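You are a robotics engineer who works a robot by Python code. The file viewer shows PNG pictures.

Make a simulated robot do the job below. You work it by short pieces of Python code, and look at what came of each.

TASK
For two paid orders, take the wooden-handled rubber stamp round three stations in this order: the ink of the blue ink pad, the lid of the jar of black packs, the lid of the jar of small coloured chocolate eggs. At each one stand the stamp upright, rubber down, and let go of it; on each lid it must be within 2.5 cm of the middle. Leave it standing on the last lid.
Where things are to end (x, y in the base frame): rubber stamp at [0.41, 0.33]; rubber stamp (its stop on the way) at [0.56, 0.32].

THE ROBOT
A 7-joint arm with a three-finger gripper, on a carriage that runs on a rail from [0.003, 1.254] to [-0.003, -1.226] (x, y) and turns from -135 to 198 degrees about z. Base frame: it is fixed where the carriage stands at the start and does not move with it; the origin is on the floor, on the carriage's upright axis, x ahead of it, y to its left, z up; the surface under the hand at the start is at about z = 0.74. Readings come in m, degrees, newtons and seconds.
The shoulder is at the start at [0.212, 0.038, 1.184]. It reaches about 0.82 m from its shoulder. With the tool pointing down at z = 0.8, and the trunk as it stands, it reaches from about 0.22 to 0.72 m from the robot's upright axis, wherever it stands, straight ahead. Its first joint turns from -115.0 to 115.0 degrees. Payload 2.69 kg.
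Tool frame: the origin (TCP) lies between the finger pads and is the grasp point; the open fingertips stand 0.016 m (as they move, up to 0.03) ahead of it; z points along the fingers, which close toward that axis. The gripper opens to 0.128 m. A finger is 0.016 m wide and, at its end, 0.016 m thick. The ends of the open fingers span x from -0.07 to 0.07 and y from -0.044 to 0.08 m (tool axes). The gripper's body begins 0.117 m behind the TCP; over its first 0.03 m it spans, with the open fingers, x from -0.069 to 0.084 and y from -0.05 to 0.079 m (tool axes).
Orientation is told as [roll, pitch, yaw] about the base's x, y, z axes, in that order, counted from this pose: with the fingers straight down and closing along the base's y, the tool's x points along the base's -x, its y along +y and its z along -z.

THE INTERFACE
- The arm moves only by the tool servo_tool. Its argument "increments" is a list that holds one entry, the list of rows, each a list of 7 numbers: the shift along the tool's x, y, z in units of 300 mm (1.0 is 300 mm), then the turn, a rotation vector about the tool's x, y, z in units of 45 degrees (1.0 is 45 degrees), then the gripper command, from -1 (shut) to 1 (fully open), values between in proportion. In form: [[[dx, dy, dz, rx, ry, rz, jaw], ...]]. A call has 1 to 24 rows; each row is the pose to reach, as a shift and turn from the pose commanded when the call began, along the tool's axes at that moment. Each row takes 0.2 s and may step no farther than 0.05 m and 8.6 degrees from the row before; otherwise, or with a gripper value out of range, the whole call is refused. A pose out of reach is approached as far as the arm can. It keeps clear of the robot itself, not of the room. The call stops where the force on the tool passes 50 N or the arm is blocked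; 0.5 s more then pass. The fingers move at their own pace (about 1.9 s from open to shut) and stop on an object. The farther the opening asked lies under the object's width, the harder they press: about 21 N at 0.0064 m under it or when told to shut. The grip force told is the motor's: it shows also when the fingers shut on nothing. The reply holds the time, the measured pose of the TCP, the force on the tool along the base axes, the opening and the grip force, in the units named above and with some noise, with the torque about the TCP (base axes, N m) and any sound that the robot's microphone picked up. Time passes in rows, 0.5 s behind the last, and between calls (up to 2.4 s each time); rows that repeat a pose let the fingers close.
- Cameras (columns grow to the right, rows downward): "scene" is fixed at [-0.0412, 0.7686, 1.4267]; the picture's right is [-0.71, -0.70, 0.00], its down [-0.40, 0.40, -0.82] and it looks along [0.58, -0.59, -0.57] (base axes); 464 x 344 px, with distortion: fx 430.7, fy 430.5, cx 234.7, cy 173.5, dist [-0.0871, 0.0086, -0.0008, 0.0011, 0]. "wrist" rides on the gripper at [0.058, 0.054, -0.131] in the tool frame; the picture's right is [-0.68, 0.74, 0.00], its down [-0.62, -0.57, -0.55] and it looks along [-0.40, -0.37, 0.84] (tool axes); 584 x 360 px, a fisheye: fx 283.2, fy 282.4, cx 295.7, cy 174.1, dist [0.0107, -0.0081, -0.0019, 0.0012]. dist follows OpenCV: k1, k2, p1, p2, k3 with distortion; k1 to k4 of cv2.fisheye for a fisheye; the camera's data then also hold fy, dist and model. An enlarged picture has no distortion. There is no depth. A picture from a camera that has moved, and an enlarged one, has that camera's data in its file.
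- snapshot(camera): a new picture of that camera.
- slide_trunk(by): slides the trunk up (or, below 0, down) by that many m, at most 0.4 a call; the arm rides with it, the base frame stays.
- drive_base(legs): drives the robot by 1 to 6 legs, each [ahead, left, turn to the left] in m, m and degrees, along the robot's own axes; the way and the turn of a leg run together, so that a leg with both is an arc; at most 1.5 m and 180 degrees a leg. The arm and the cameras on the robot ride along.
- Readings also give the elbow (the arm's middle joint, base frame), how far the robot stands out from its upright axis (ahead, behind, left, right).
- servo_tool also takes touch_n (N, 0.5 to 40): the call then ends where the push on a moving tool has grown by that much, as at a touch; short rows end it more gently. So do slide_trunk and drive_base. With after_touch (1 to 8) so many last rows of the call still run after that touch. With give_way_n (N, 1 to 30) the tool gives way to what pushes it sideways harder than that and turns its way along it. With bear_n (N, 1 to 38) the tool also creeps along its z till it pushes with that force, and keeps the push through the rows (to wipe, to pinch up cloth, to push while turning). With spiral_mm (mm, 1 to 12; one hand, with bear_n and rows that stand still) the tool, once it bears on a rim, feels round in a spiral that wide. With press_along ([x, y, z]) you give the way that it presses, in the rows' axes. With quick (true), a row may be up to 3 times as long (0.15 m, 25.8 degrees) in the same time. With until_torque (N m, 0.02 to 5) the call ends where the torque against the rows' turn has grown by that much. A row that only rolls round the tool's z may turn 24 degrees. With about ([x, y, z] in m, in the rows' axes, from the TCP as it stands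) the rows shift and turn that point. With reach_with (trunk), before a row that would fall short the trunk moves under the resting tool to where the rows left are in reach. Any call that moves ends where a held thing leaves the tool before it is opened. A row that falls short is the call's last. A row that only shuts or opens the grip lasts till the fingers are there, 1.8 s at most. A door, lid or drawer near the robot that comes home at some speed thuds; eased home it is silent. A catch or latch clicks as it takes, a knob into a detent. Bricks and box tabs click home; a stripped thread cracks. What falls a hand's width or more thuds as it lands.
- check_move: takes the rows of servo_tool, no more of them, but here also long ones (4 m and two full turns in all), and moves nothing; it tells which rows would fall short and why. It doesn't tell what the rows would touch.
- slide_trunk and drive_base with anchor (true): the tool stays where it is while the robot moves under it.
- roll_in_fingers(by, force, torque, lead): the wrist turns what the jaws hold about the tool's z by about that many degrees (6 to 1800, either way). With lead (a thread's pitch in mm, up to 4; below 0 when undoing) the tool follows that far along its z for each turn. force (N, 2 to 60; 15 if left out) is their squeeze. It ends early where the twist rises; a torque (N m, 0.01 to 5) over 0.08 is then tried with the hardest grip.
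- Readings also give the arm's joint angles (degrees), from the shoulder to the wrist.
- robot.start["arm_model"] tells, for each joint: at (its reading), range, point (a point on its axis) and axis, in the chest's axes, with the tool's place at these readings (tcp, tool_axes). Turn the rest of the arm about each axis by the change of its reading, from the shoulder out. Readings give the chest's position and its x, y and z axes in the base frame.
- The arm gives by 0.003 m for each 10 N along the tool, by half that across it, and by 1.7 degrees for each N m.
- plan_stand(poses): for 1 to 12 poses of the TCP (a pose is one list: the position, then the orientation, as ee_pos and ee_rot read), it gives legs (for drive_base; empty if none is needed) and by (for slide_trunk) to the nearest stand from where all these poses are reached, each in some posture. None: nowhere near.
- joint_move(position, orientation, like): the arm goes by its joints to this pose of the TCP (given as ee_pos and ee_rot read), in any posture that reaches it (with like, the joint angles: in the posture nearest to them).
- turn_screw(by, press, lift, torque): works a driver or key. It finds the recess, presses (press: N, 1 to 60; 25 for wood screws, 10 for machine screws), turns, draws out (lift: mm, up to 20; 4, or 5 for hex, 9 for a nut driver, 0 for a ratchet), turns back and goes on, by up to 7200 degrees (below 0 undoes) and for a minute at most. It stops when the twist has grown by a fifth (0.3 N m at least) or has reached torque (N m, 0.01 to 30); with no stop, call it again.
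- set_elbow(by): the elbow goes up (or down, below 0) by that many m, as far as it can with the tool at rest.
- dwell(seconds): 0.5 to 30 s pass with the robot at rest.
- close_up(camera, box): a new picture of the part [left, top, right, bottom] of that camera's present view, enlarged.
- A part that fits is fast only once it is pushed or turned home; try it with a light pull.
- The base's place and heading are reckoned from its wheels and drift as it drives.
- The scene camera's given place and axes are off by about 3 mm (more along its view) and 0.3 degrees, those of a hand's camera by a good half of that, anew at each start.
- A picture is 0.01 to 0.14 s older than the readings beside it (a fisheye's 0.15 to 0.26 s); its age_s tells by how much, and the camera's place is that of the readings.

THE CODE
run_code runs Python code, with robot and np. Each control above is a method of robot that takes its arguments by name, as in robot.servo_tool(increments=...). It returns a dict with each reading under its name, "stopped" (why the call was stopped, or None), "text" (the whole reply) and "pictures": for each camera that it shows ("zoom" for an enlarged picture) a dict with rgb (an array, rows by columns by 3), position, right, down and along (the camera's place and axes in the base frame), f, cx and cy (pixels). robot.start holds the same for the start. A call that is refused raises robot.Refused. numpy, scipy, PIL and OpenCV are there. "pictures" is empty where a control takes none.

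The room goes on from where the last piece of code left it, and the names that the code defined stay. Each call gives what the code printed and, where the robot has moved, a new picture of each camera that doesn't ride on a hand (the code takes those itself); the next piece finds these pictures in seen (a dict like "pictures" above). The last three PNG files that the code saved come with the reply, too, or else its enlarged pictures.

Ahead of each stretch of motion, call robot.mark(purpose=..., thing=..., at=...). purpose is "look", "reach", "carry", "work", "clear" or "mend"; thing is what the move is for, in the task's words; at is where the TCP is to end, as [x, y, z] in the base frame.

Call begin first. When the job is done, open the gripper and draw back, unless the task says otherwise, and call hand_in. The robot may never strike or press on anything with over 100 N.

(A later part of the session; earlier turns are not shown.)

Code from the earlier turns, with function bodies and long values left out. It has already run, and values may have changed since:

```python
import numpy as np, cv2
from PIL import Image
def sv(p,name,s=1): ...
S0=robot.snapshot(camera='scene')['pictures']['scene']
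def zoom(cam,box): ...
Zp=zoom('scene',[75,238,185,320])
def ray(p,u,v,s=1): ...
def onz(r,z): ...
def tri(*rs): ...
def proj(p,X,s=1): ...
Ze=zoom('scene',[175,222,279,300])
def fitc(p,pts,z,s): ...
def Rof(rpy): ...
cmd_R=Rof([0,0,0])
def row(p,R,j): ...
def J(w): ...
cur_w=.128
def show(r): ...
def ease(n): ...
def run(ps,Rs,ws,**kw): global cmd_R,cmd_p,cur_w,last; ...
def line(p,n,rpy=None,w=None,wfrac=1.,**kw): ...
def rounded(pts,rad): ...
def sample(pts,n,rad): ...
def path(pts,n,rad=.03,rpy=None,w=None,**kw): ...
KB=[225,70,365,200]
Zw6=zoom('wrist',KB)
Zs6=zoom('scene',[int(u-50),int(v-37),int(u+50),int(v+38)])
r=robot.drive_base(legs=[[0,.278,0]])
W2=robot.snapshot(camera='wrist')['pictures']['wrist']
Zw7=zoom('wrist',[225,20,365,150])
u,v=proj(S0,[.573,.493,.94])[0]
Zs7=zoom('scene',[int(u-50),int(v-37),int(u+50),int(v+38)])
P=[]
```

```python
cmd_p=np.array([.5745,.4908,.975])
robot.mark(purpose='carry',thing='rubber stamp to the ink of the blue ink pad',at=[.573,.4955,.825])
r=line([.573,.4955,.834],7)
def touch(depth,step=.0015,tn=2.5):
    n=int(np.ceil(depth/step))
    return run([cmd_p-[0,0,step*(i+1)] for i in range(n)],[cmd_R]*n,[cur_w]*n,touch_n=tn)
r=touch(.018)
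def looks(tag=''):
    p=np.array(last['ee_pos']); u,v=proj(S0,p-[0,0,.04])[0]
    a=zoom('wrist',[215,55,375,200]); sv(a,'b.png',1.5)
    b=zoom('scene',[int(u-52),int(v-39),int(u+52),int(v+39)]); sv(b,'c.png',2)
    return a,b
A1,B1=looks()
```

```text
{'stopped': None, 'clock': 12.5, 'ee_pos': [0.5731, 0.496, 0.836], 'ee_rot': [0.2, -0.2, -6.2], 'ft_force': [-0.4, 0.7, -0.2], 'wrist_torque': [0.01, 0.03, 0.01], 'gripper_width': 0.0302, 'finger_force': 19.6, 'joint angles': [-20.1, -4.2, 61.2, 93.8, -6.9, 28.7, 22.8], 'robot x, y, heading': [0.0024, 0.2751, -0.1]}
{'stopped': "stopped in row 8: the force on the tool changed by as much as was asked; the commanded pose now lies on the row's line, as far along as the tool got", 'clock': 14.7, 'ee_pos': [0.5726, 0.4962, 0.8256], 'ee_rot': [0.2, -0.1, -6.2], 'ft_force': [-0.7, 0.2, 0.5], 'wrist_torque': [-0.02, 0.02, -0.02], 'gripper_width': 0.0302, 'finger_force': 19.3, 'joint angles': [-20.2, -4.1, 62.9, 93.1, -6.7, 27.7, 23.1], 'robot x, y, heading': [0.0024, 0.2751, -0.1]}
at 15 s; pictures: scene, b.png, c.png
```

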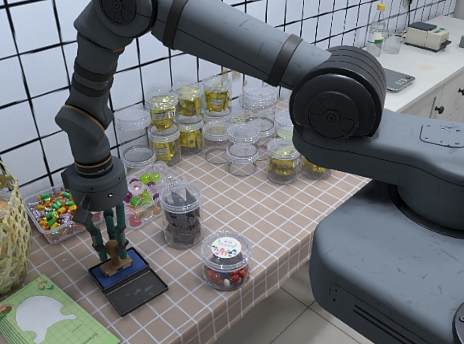

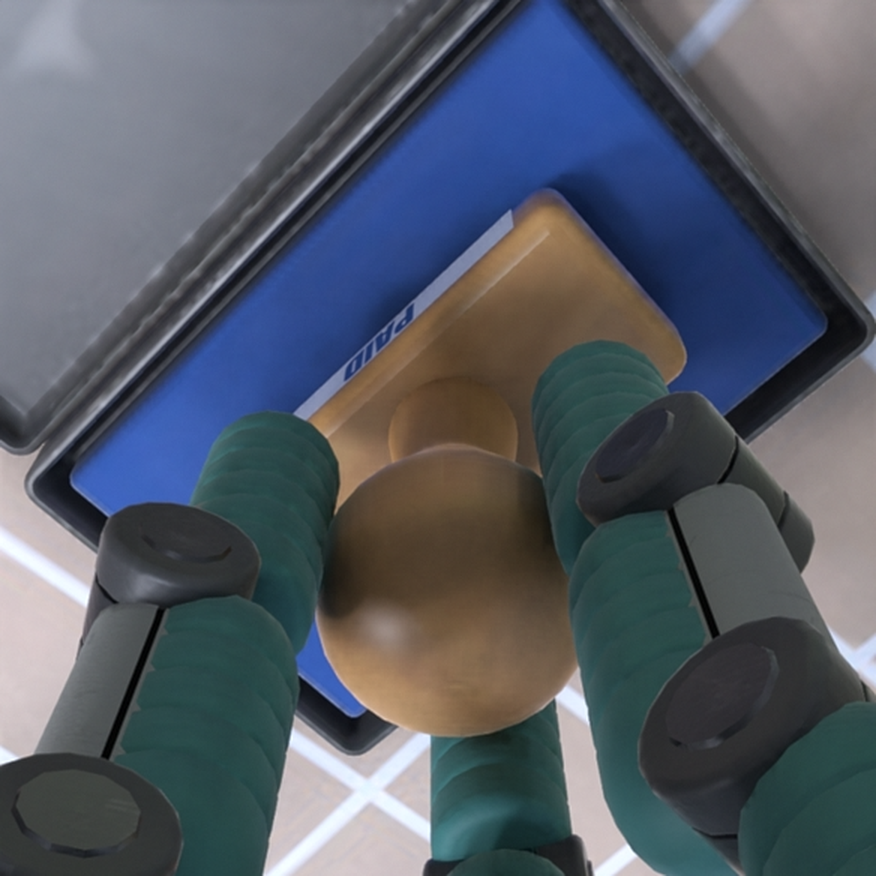

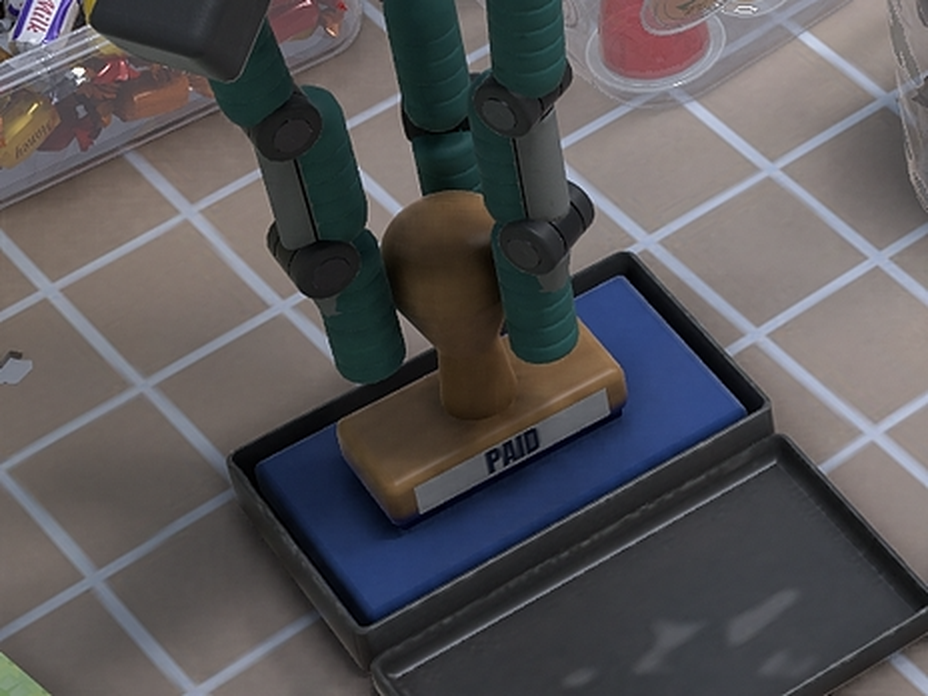

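```python
robot.mark(purpose='clear',thing='rubber stamp on the ink of the blue ink pad',at=[float(x) for x in cmd_p])
r=run([cmd_p]*8,[cmd_R]*8,[.066]*8)
A2,B2=looks()
```

```text
{'stopped': None, 'clock': 17.0, 'ee_pos': [0.5726, 0.4962, 0.8255], 'ee_rot': [0.2, -0.1, -6.2], 'ft_force': [-0.4, -0.3, 0.9], 'wrist_torque': [-0.03, 0.01, 0.03], 'gripper_width': 0.0665, 'finger_force': 0.0, 'joint angles': [-20.2, -4.1, 62.9, 93.1, -6.7, 27.7, 23.1], 'robot x, y, heading': [0.0024, 0.2751, -0.1]}
at 17 s; pictures: scene, b.png, c.png
```

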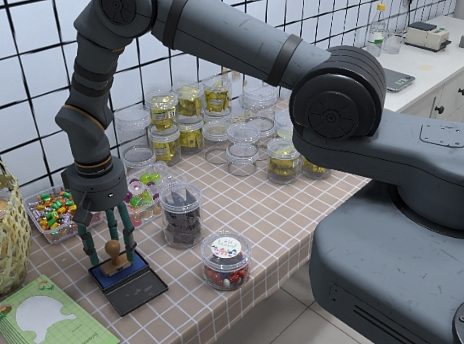

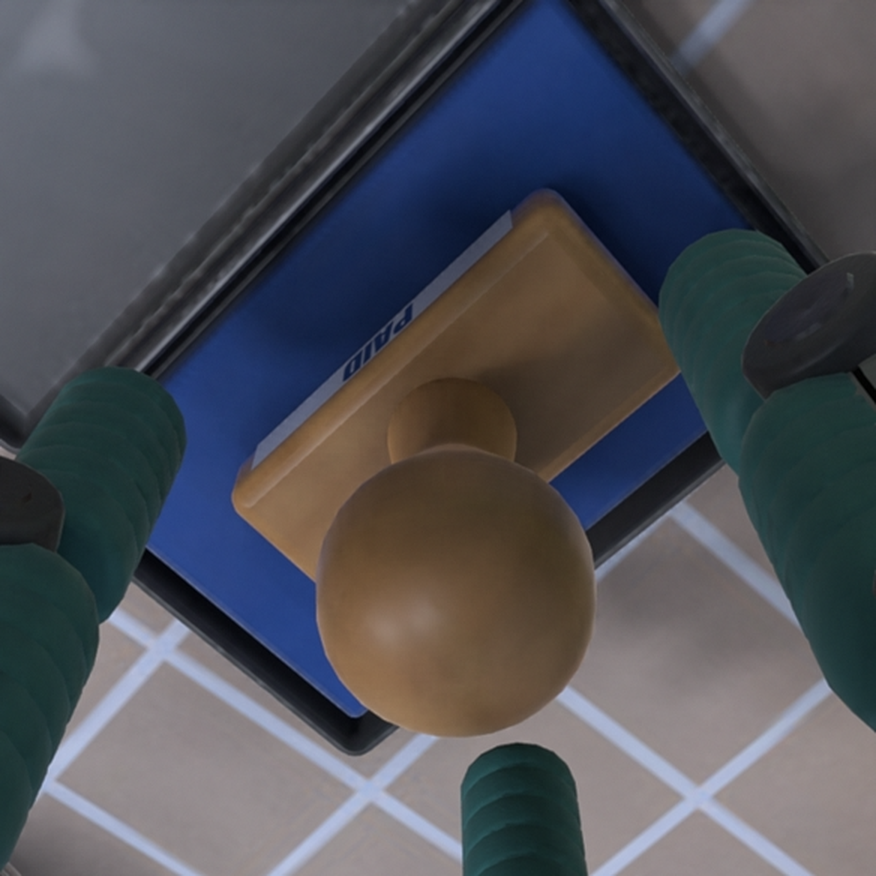

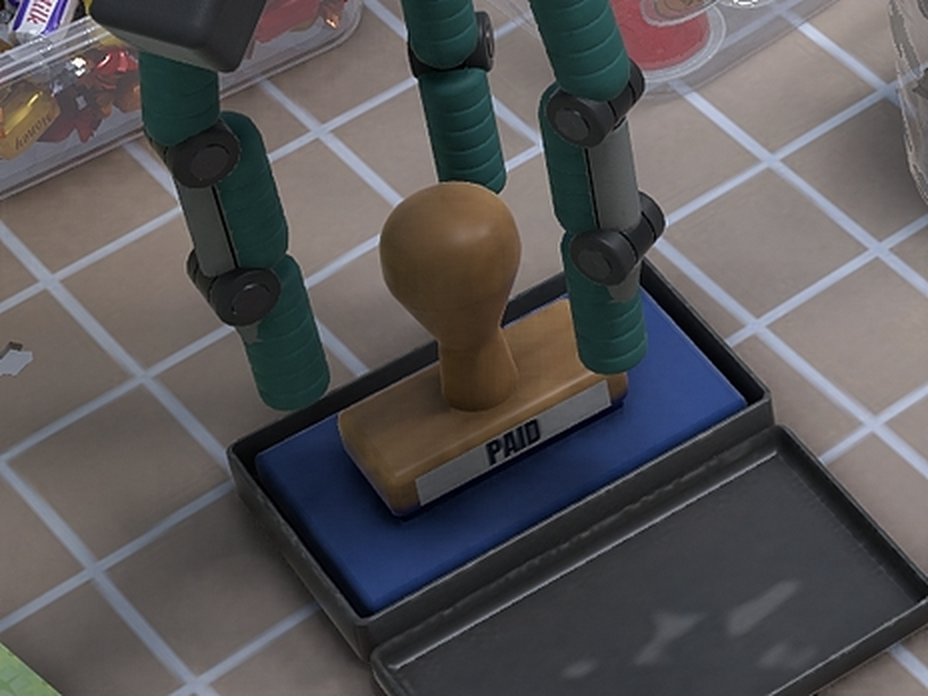

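```python
robot.mark(purpose='reach',thing='rubber stamp',at=[float(x) for x in cmd_p])
r=run([cmd_p]*5,[cmd_R]*5,[.053,.040,.028,.02,.02])
A3,B3=looks()
print(robot.check_move(increments=[[row(p,cmd_R,J(.02)) for p in [[.572,.48,.975],[.56,.326,.975],[.56,.326,.93],[.56,.326,.965],[.41,.336,.965],[.41,.336,.88],[.41,.336,1.0]]]])['text'])
```

```text
{'stopped': None, 'clock': 19.6, 'ee_pos': [0.5725, 0.4962, 0.8255], 'ee_rot': [0.2, -0.1, -6.2], 'ft_force': [0.7, -0.3, -0.3], 'wrist_torque': [0.03, 0.03, 0.01], 'gripper_width': 0.0306, 'finger_force': 19.5, 'joint angles': [-20.2, -4.1, 62.9, 93.1, -6.6, 27.7, 23.0], 'robot x, y, heading': [0.0024, 0.2751, -0.1]}
every row is in reach
at 20 s; pictures: scene, b.png, c.png
```

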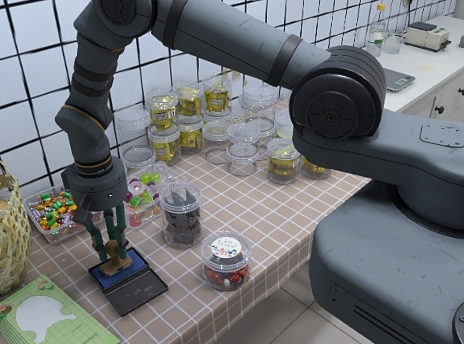

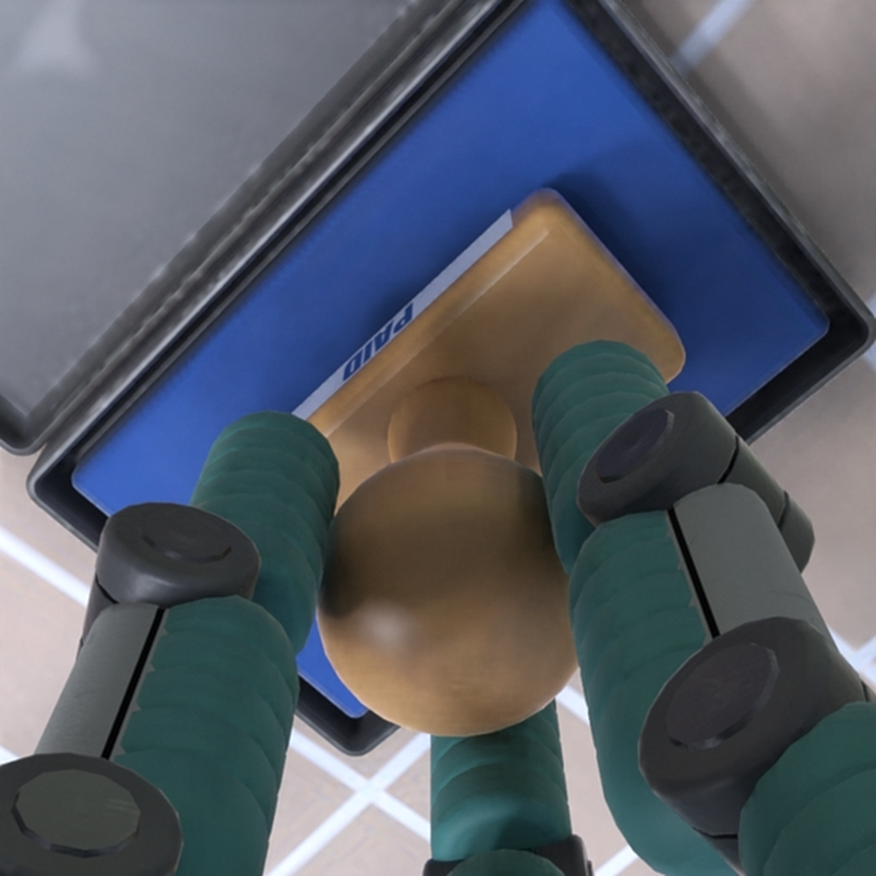

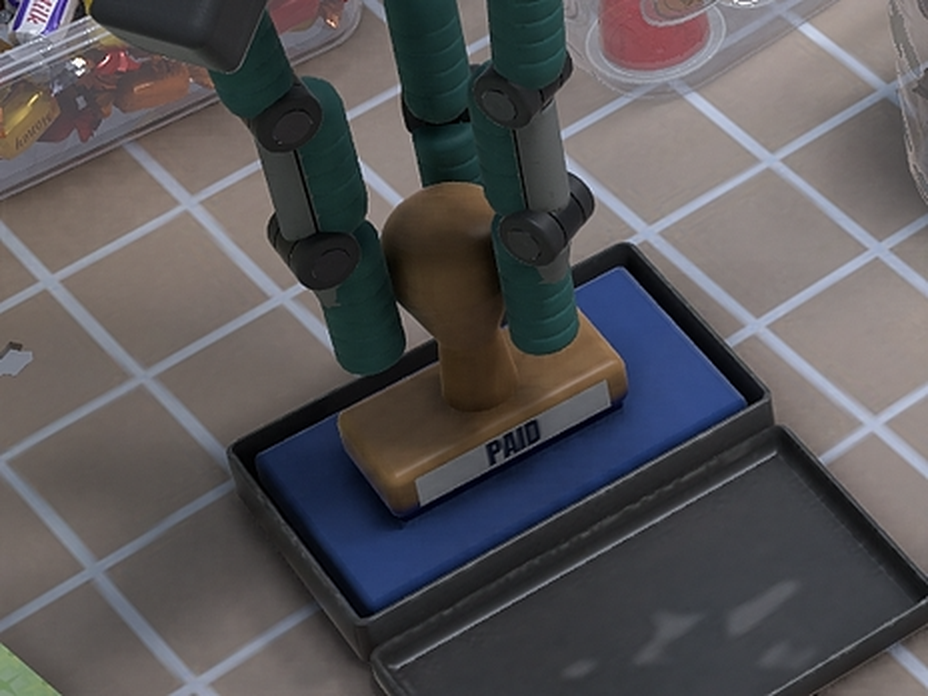

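```python
robot.mark(purpose='carry',thing='rubber stamp to the lid of the jar of black packs',at=[.560,.325,.935])
r=path([[.572,.490,.972],[.560,.325,.972],[.560,.325,.946]],13,rad=[.09,.026])
A4,B4=looks()
W3=robot.snapshot(camera='wrist')['pictures']['wrist']; sv(W3,'a.png',2)
```

```text
{'stopped': None, 'clock': 22.7, 'ee_pos': [0.5602, 0.3235, 0.9451], 'ee_rot': [0.2, -0.1, -6.2], 'ft_force': [-0.4, 0.3, -0.7], 'wrist_torque': [0.02, -0.01, 0.0], 'gripper_width': 0.0306, 'finger_force': 19.6, 'joint angles': [-5.0, -0.5, 36.8, 114.5, -8.1, 33.2, 2.8], 'robot x, y, heading': [0.0024, 0.2751, -0.1]}
at 23 s; pictures: scene, b.png, c.png, a.png
```

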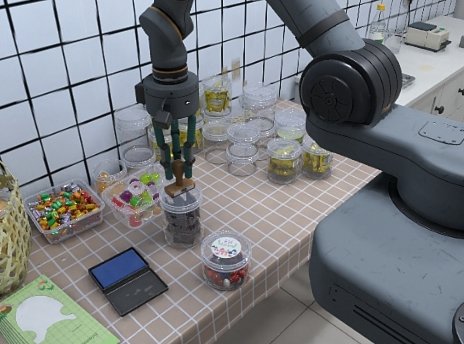

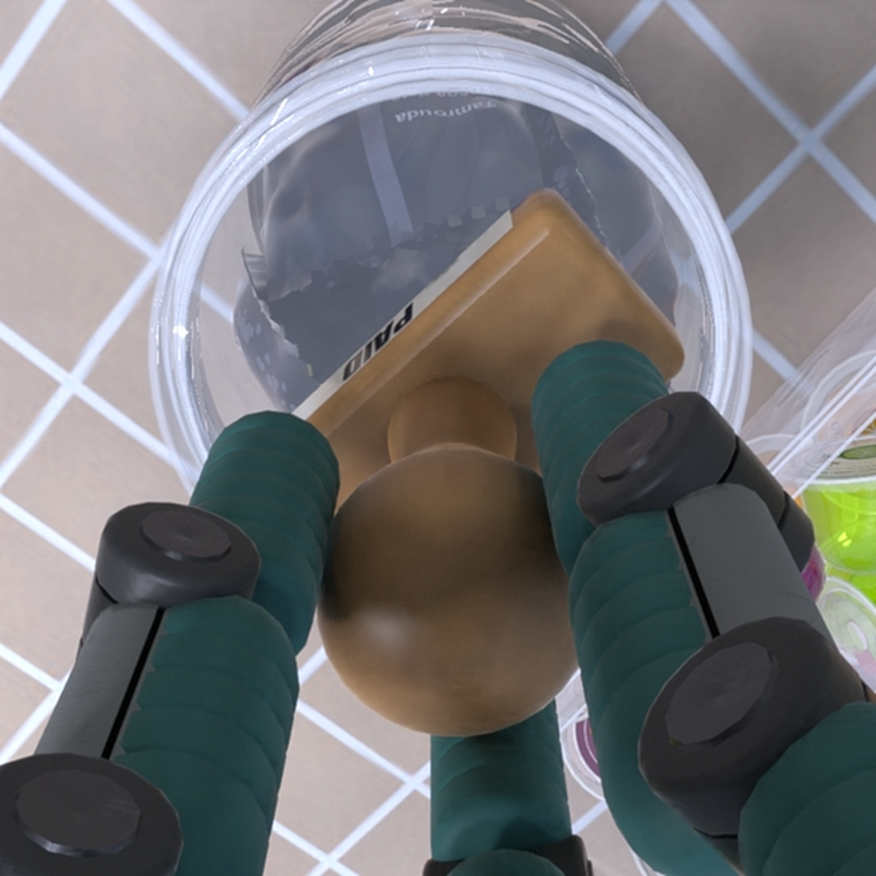

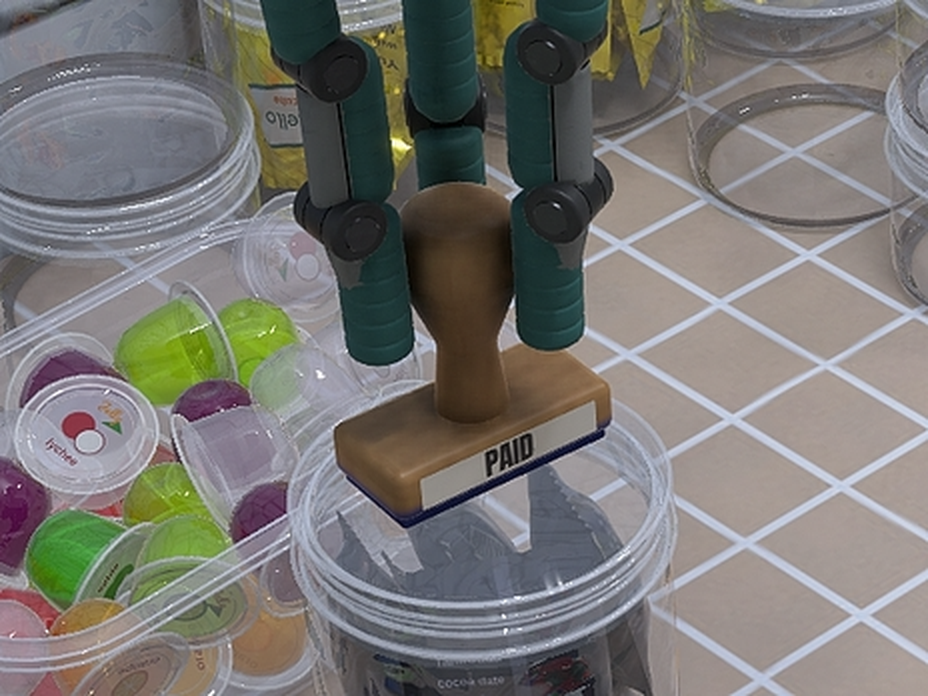

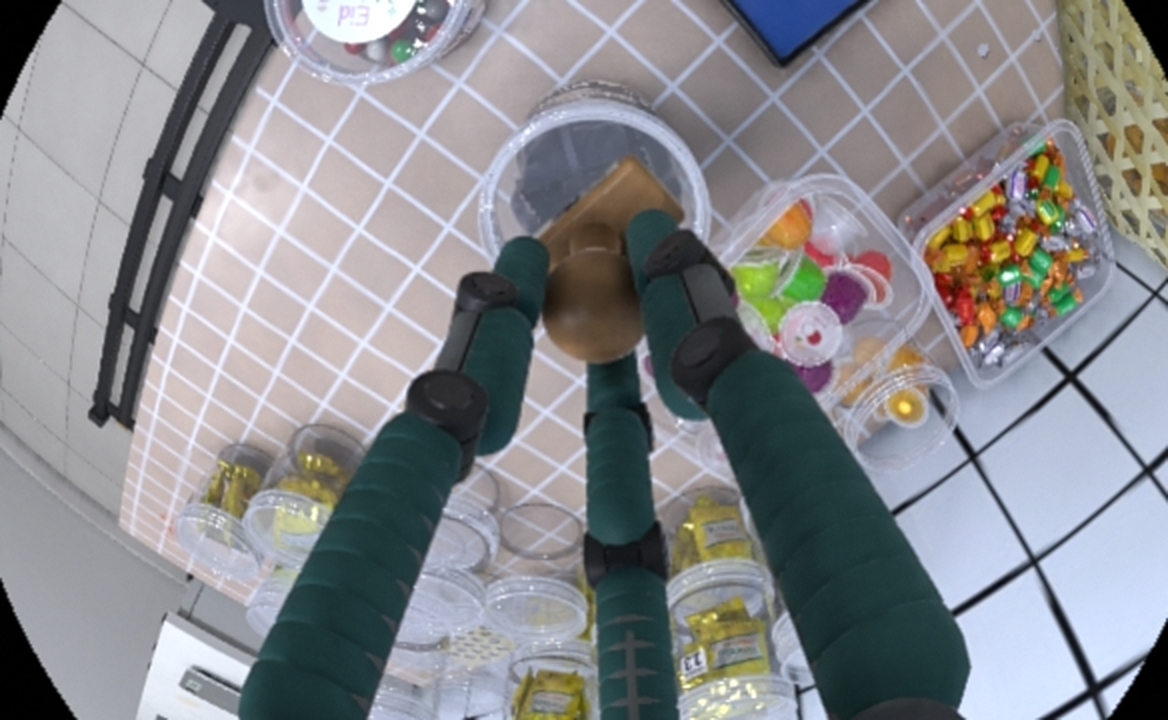

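```python
print(fitc(A4,[(150,340),(178,220),(270,105),(450,45),(630,105),(722,220),(752,340),(160,420)],.865,1.5))
r=touch(.021)
A5,B5=looks()
```

```text
(array([0.5581, 0.3252, 0.0463]), np.float64(0.0003716619951913691))
{'stopped': "stopped in row 8: the force on the tool changed by as much as was asked; the commanded pose now lies on the row's line, as far along as the tool got", 'clock': 24.8, 'ee_pos': [0.5589, 0.3245, 0.936], 'ee_rot': [0.2, -0.1, -6.2], 'ft_force': [0.5, 1.0, 0.5], 'wrist_torque': [0.03, 0.01, 0.05], 'gripper_width': 0.0306, 'finger_force': 19.6, 'joint angles': [-5.0, -0.4, 38.4, 114.5, -7.6, 31.4, 3.2], 'robot x, y, heading': [0.0024, 0.2751, -0.1]}
at 25 s; pictures: scene, b.png, c.png
```

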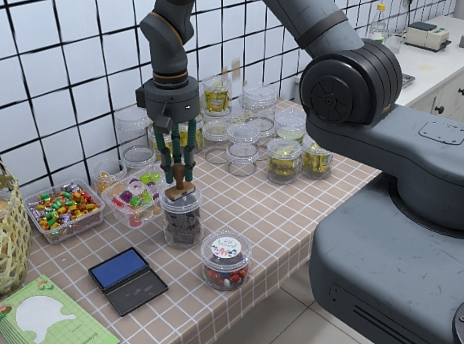

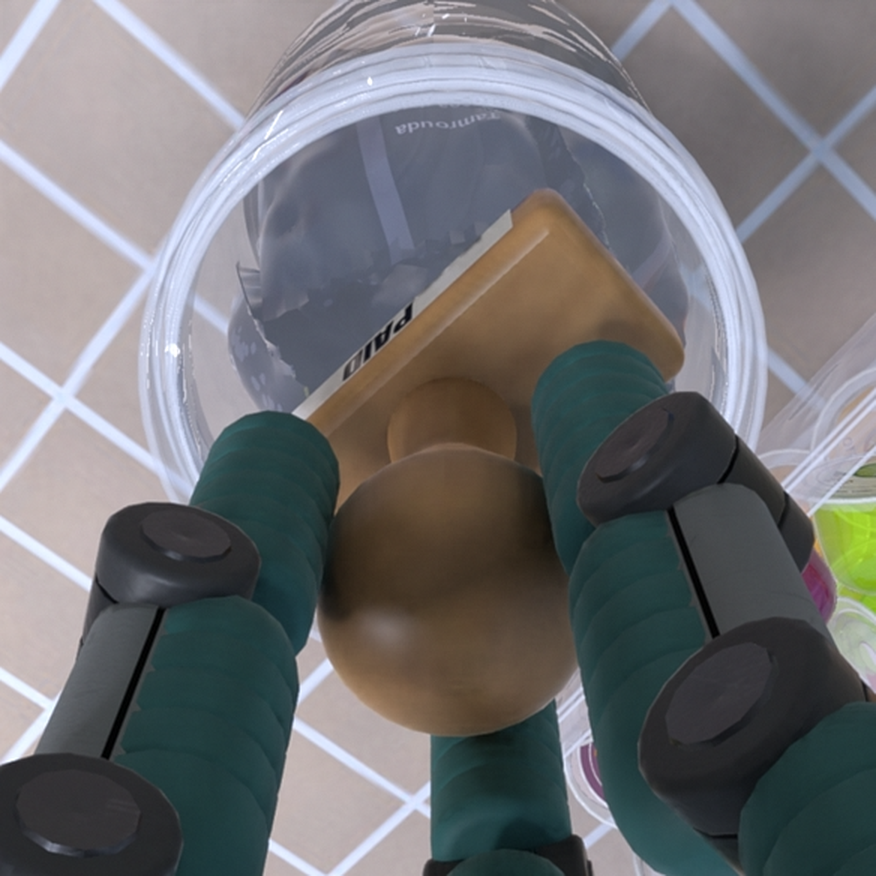

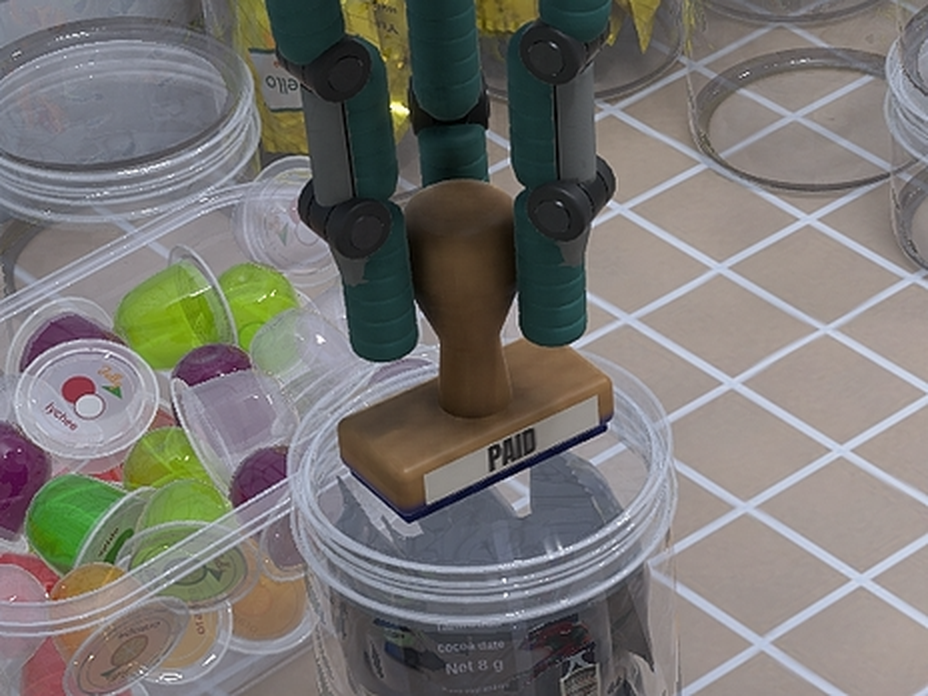

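```python
robot.mark(purpose='clear',thing='rubber stamp on the lid of the jar of black packs',at=[float(x) for x in cmd_p])
r=run([cmd_p]*8,[cmd_R]*8,[.066]*8)
A6,B6=looks()
```

```text
{'stopped': None, 'clock': 27.1, 'ee_pos': [0.5589, 0.3245, 0.936], 'ee_rot': [0.2, -0.1, -6.2], 'ft_force': [-0.1, 0.6, 0.4], 'wrist_torque': [-0.01, -0.04, 0.02], 'gripper_width': 0.0664, 'finger_force': 0.0, 'joint angles': [-5.0, -0.4, 38.4, 114.5, -7.6, 31.3, 3.2], 'robot x, y, heading': [0.0024, 0.2751, -0.1]}
at 27 s; pictures: scene, b.png, c.png
```

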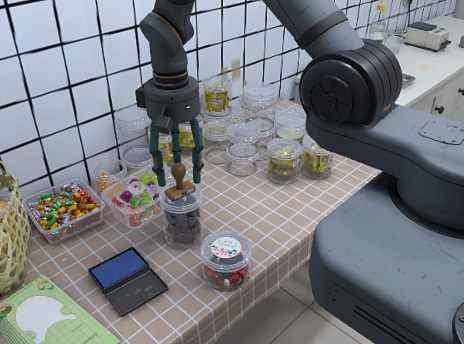

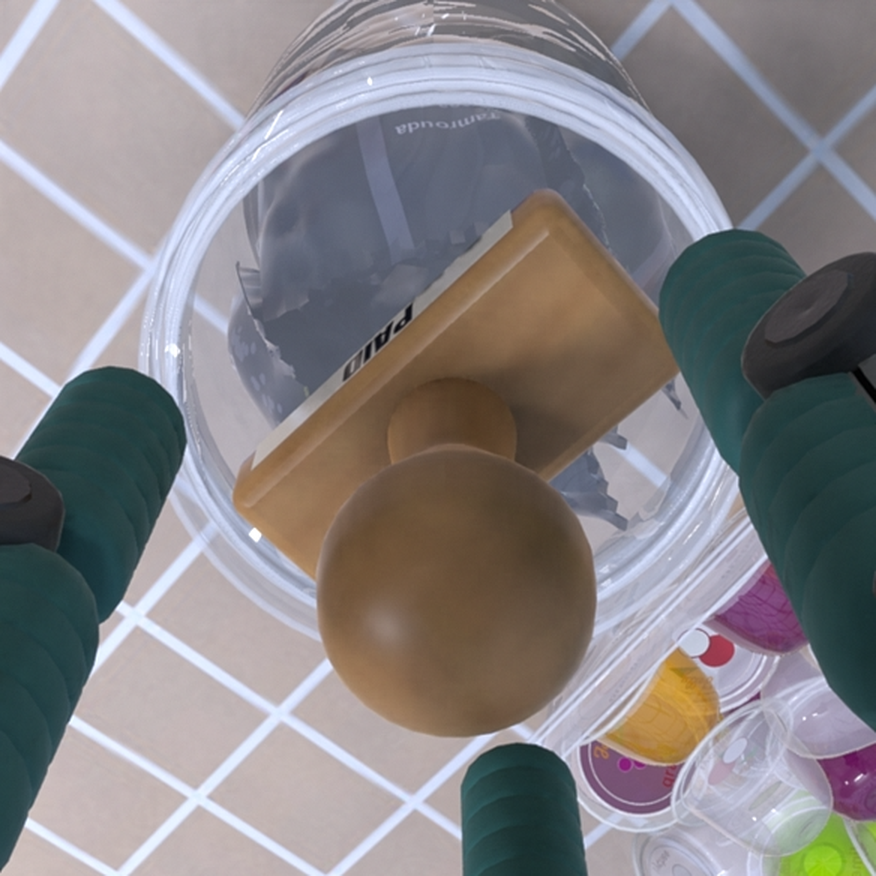

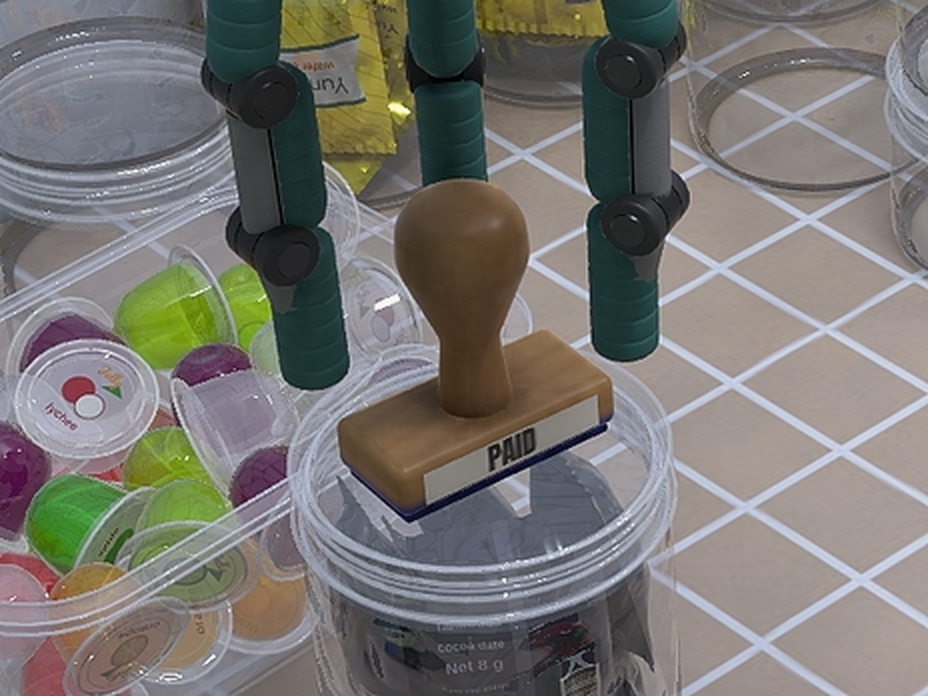

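```python
robot.mark(purpose='reach',thing='rubber stamp',at=[float(x) for x in cmd_p])
r=run([cmd_p]*5,[cmd_R]*5,[.053,.040,.028,.02,.02])
way=[[cmd_p[0],cmd_p[1],.966],[.4095,.336,.966],[.4095,.336,.896]]
ps,_=sample(way,11,[.025,.05])
t=robot.check_move(increments=[[row(p,cmd_R,J(.02)) for p in ps]])['text']; print(t)
if .027<r['gripper_width']<.034 and r['finger_force']>12 and 'every row' in t:
    robot.mark(purpose='carry',thing='rubber stamp to the lid of the jar of small coloured chocolate eggs',at=[.4095,.336,.886])
    r=path(way,11,rad=[.025,.05])
A7,B7=looks()
Zb2=zoom('scene',[140,165,230,250]); sv(Zb2,'a.png',2)
```

```text
{'stopped': None, 'clock': 29.6, 'ee_pos': [0.5589, 0.3245, 0.9359], 'ee_rot': [0.2, -0.1, -6.2], 'ft_force': [-0.4, -0.3, 0.7], 'wrist_torque': [0.03, -0.02, 0.0], 'gripper_width': 0.03, 'finger_force': 19.1, 'joint angles': [-5.0, -0.4, 38.4, 114.5, -7.6, 31.3, 3.2], 'robot x, y, heading': [0.0024, 0.2751, -0.1]}
every row is in reach
{'stopped': None, 'clock': 33.0, 'ee_pos': [0.4107, 0.3356, 0.8972], 'ee_rot': [0.0, -0.1, -6.2], 'ft_force': [0.9, -0.4, -0.4], 'wrist_torque': [0.03, -0.03, 0.01], 'gripper_width': 0.03, 'finger_force': 18.5, 'joint angles': [-40.7, 51.4, 37.4, 143.4, 0.2, -0.9, -4.3], 'robot x, y, heading': [0.0024, 0.2751, -0.1]}
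at 33 s; pictures: scene, b.png, c.png, a.png
```

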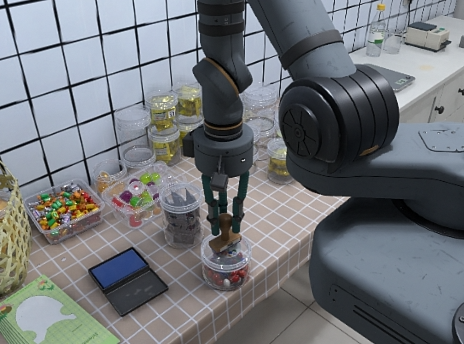

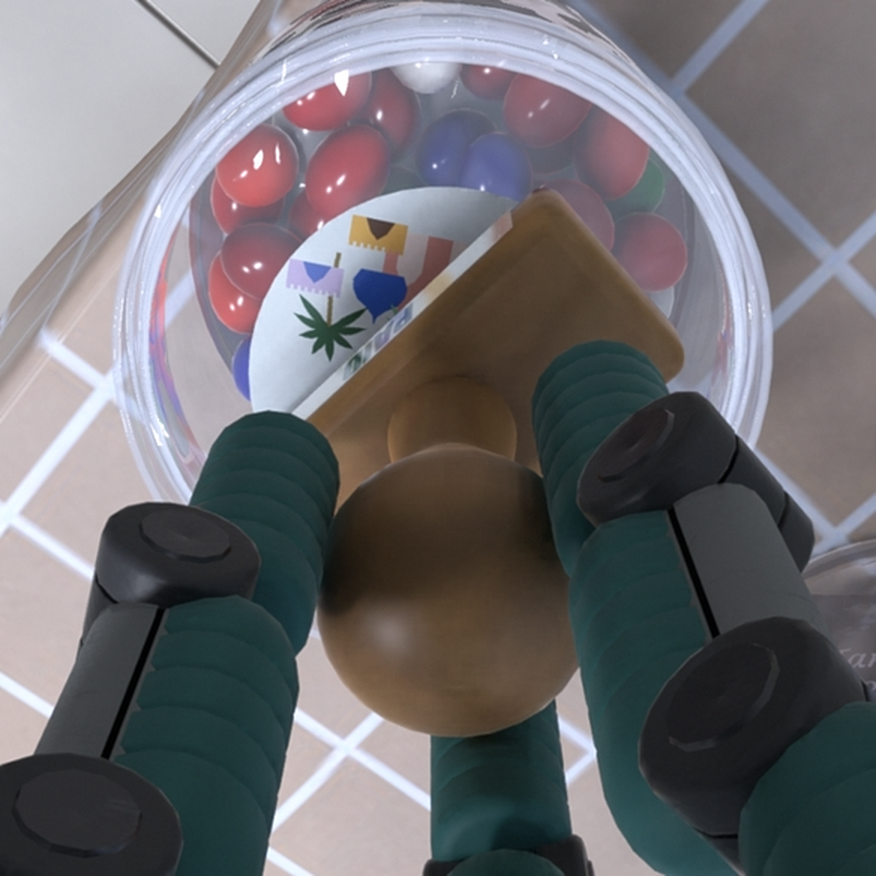

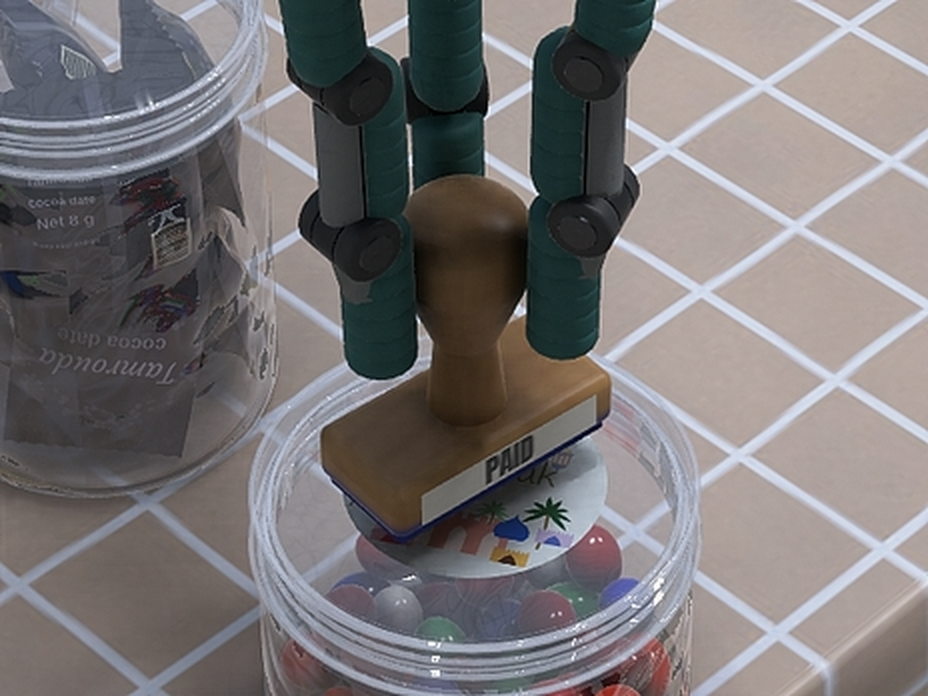

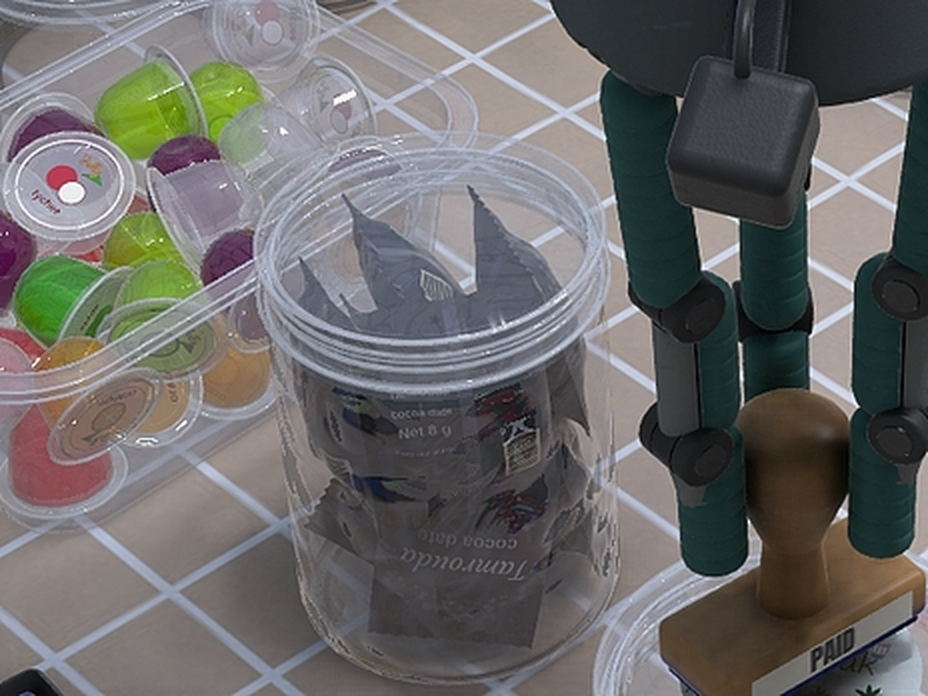

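```python
print(fitc(A7,[(113,340),(145,205),(250,75),(440,12),(630,70),(738,205),(773,345),(130,440)],.815,1.5))
r=touch(.021)
A8,B8=looks()
for tgt in ([.41,.336,1.0],[.45,.336,1.02]):
    ps,_=sample([[cmd_p[0],cmd_p[1],.96],tgt],7,.03)
    print(robot.check_move(increments=[[row(p,cmd_R,J(.07)) for p in ps]])['text'])
```

```text
(array([0.4092, 0.3366, 0.0511]), np.float64(0.0006634340078650464))
{'stopped': "stopped in row 9: the force on the tool changed by as much as was asked; the commanded pose now lies on the row's line, as far along as the tool got", 'clock': 35.2, 'ee_pos': [0.4096, 0.3354, 0.8858], 'ee_rot': [0.2, -0.1, -6.2], 'ft_force': [0.1, -0.4, 0.1], 'wrist_torque': [-0.02, 0.0, -0.01], 'gripper_width': 0.03, 'finger_force': 19.2, 'joint angles': [-45.4, 58.2, 40.4, 140.4, -12.7, -0.9, 6.5], 'robot x, y, heading': [0.0024, 0.2751, -0.1]}
every row is in reach
every row is in reach
at 35 s; pictures: scene, b.png, c.png
```

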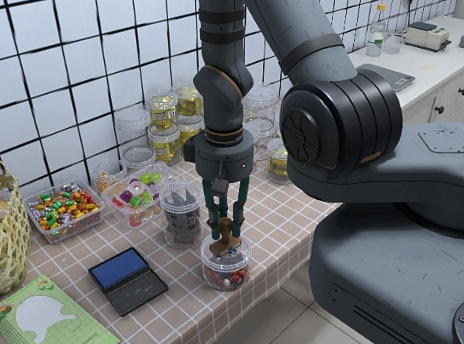

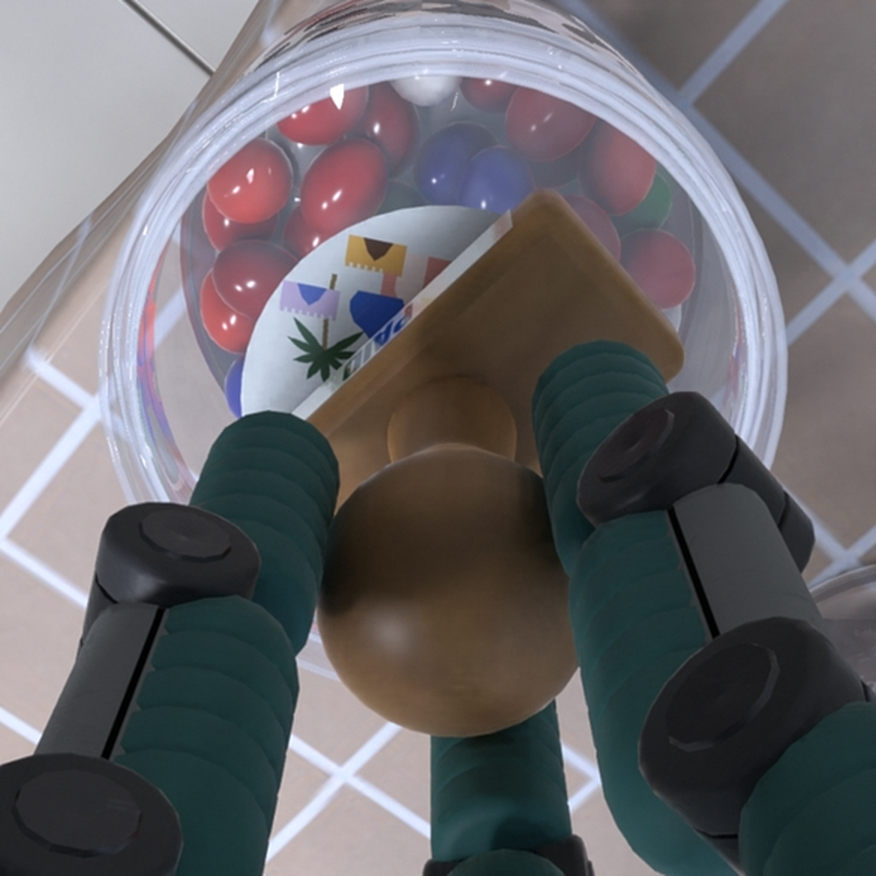

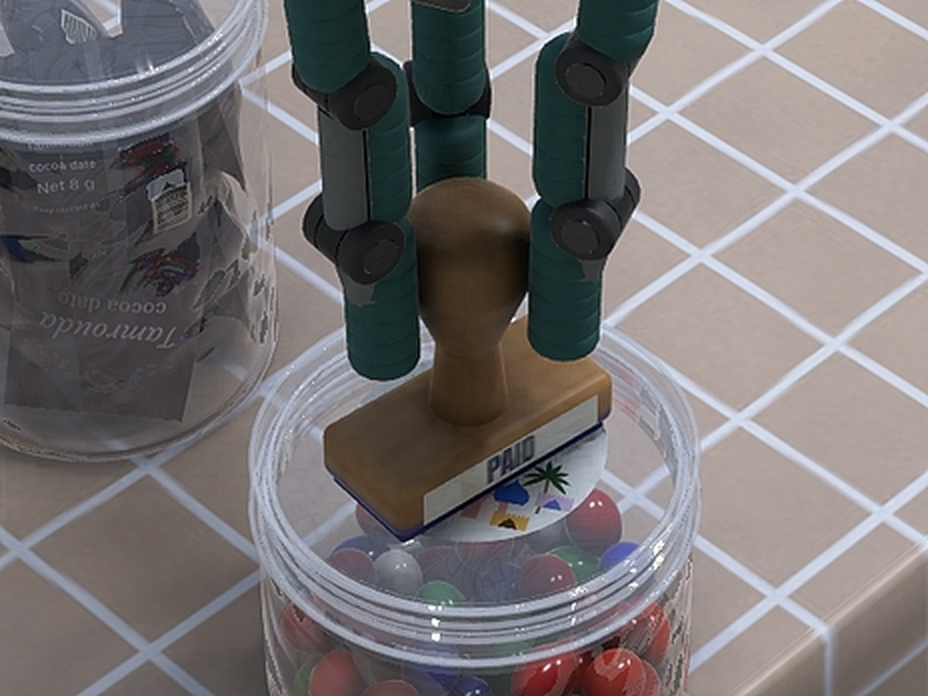

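```python
tgt=[.45,.336,1.03]
robot.mark(purpose='clear',thing='rubber stamp on the lid of the jar of small coloured chocolate eggs',at=tgt)
ps,_=sample([[cmd_p[0],cmd_p[1],.965],tgt],8,.025)
ps=[cmd_p.copy()]*4+list(ps)
r=run(ps,[cmd_R]*12,[.08]*4+[.09,.10,.115]+[.128]*5)
Zf=zoom('scene',[170,205,284,300]); sv(Zf,'a.png',2.5)
Wf=robot.snapshot(camera='wrist')['pictures']['wrist']; sv(Wf,'b.png',2)
Sf=robot.snapshot(camera='scene')['pictures']['scene']
d=np.abs(Sf['rgb'].astype(int)-S0['rgb']).max(2).clip(0,85)*3
Image.fromarray(d.astype(np.uint8)).resize((928,688)).save('c.png')
```

```text
{'stopped': None, 'clock': 38.8, 'ee_pos': [0.4506, 0.3354, 1.0304], 'ee_rot': [-0.1, 0.1, -6.1], 'ft_force': [0.5, 0.8, 0.0], 'wrist_torque': [0.0, -0.02, 0.0], 'gripper_width': 0.1278, 'finger_force': 0.0, 'joint angles': [-39.2, 47.9, 13.7, 129.0, -11.1, 43.6, -14.1], 'robot x, y, heading': [0.0024, 0.2751, -0.1]}
at 39 s; pictures: scene, a.png, b.png, c.png
```

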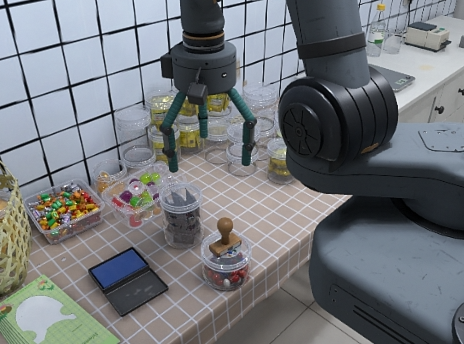

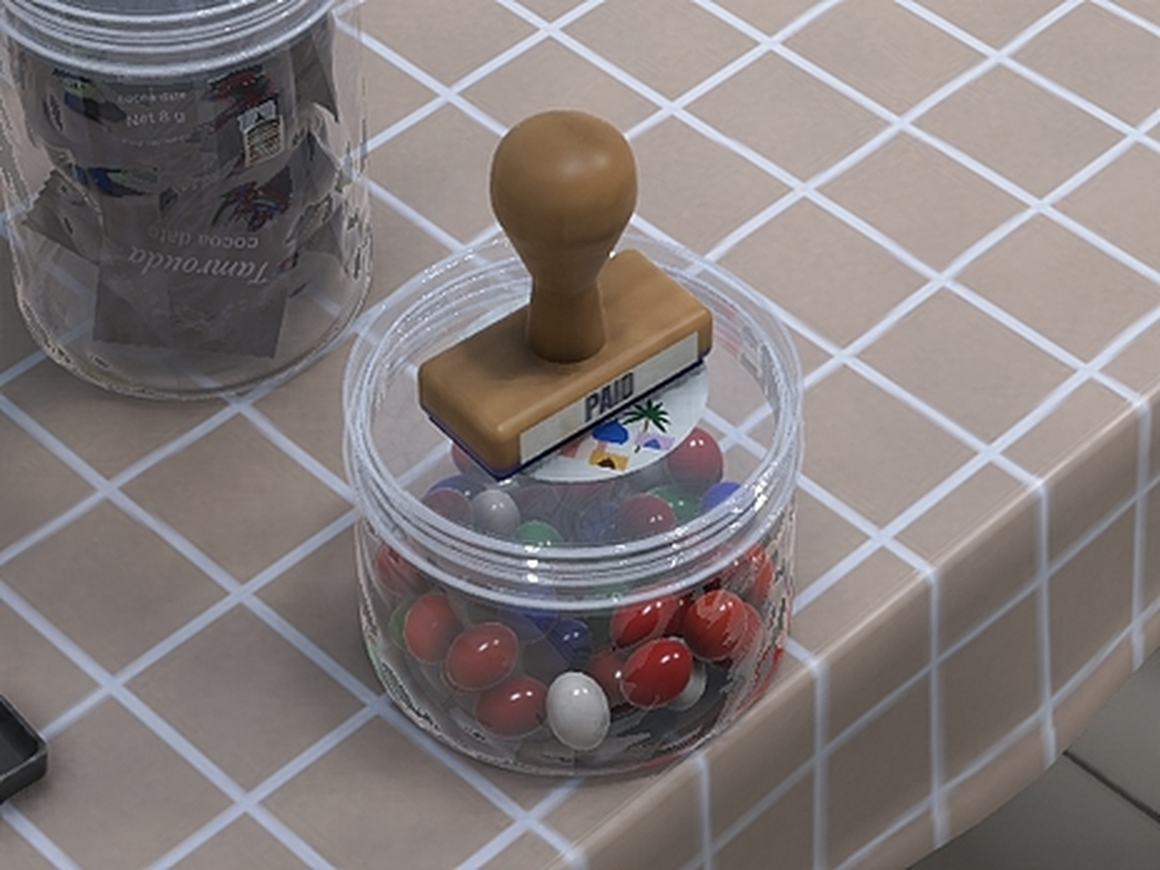

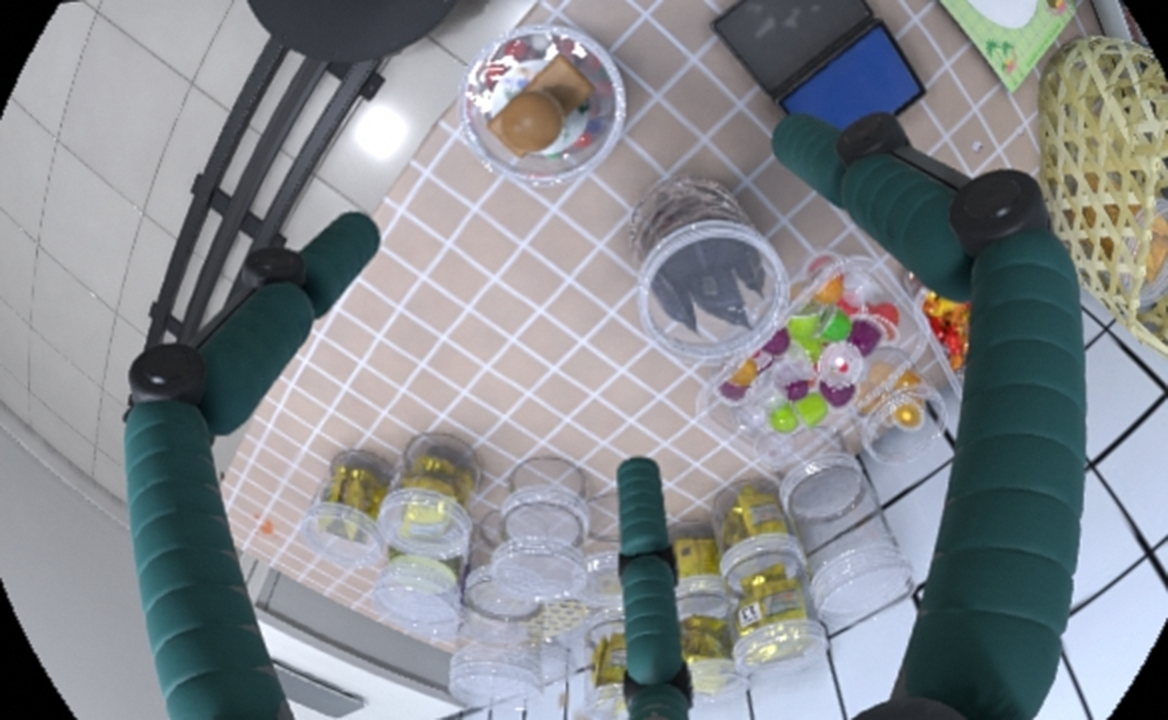

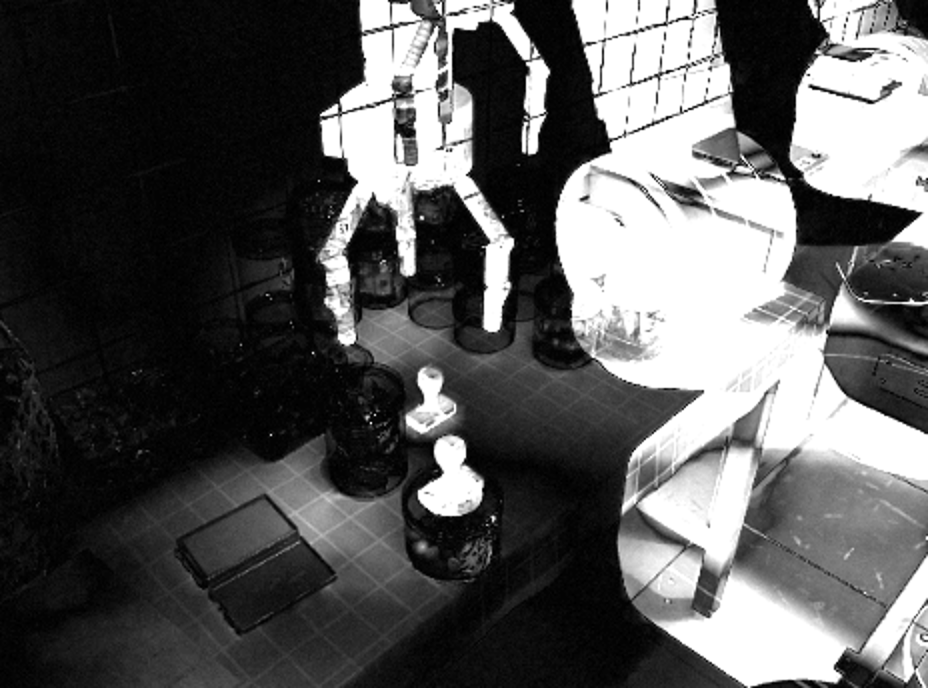

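Request:
hand_in()

```text
Handed in.
```

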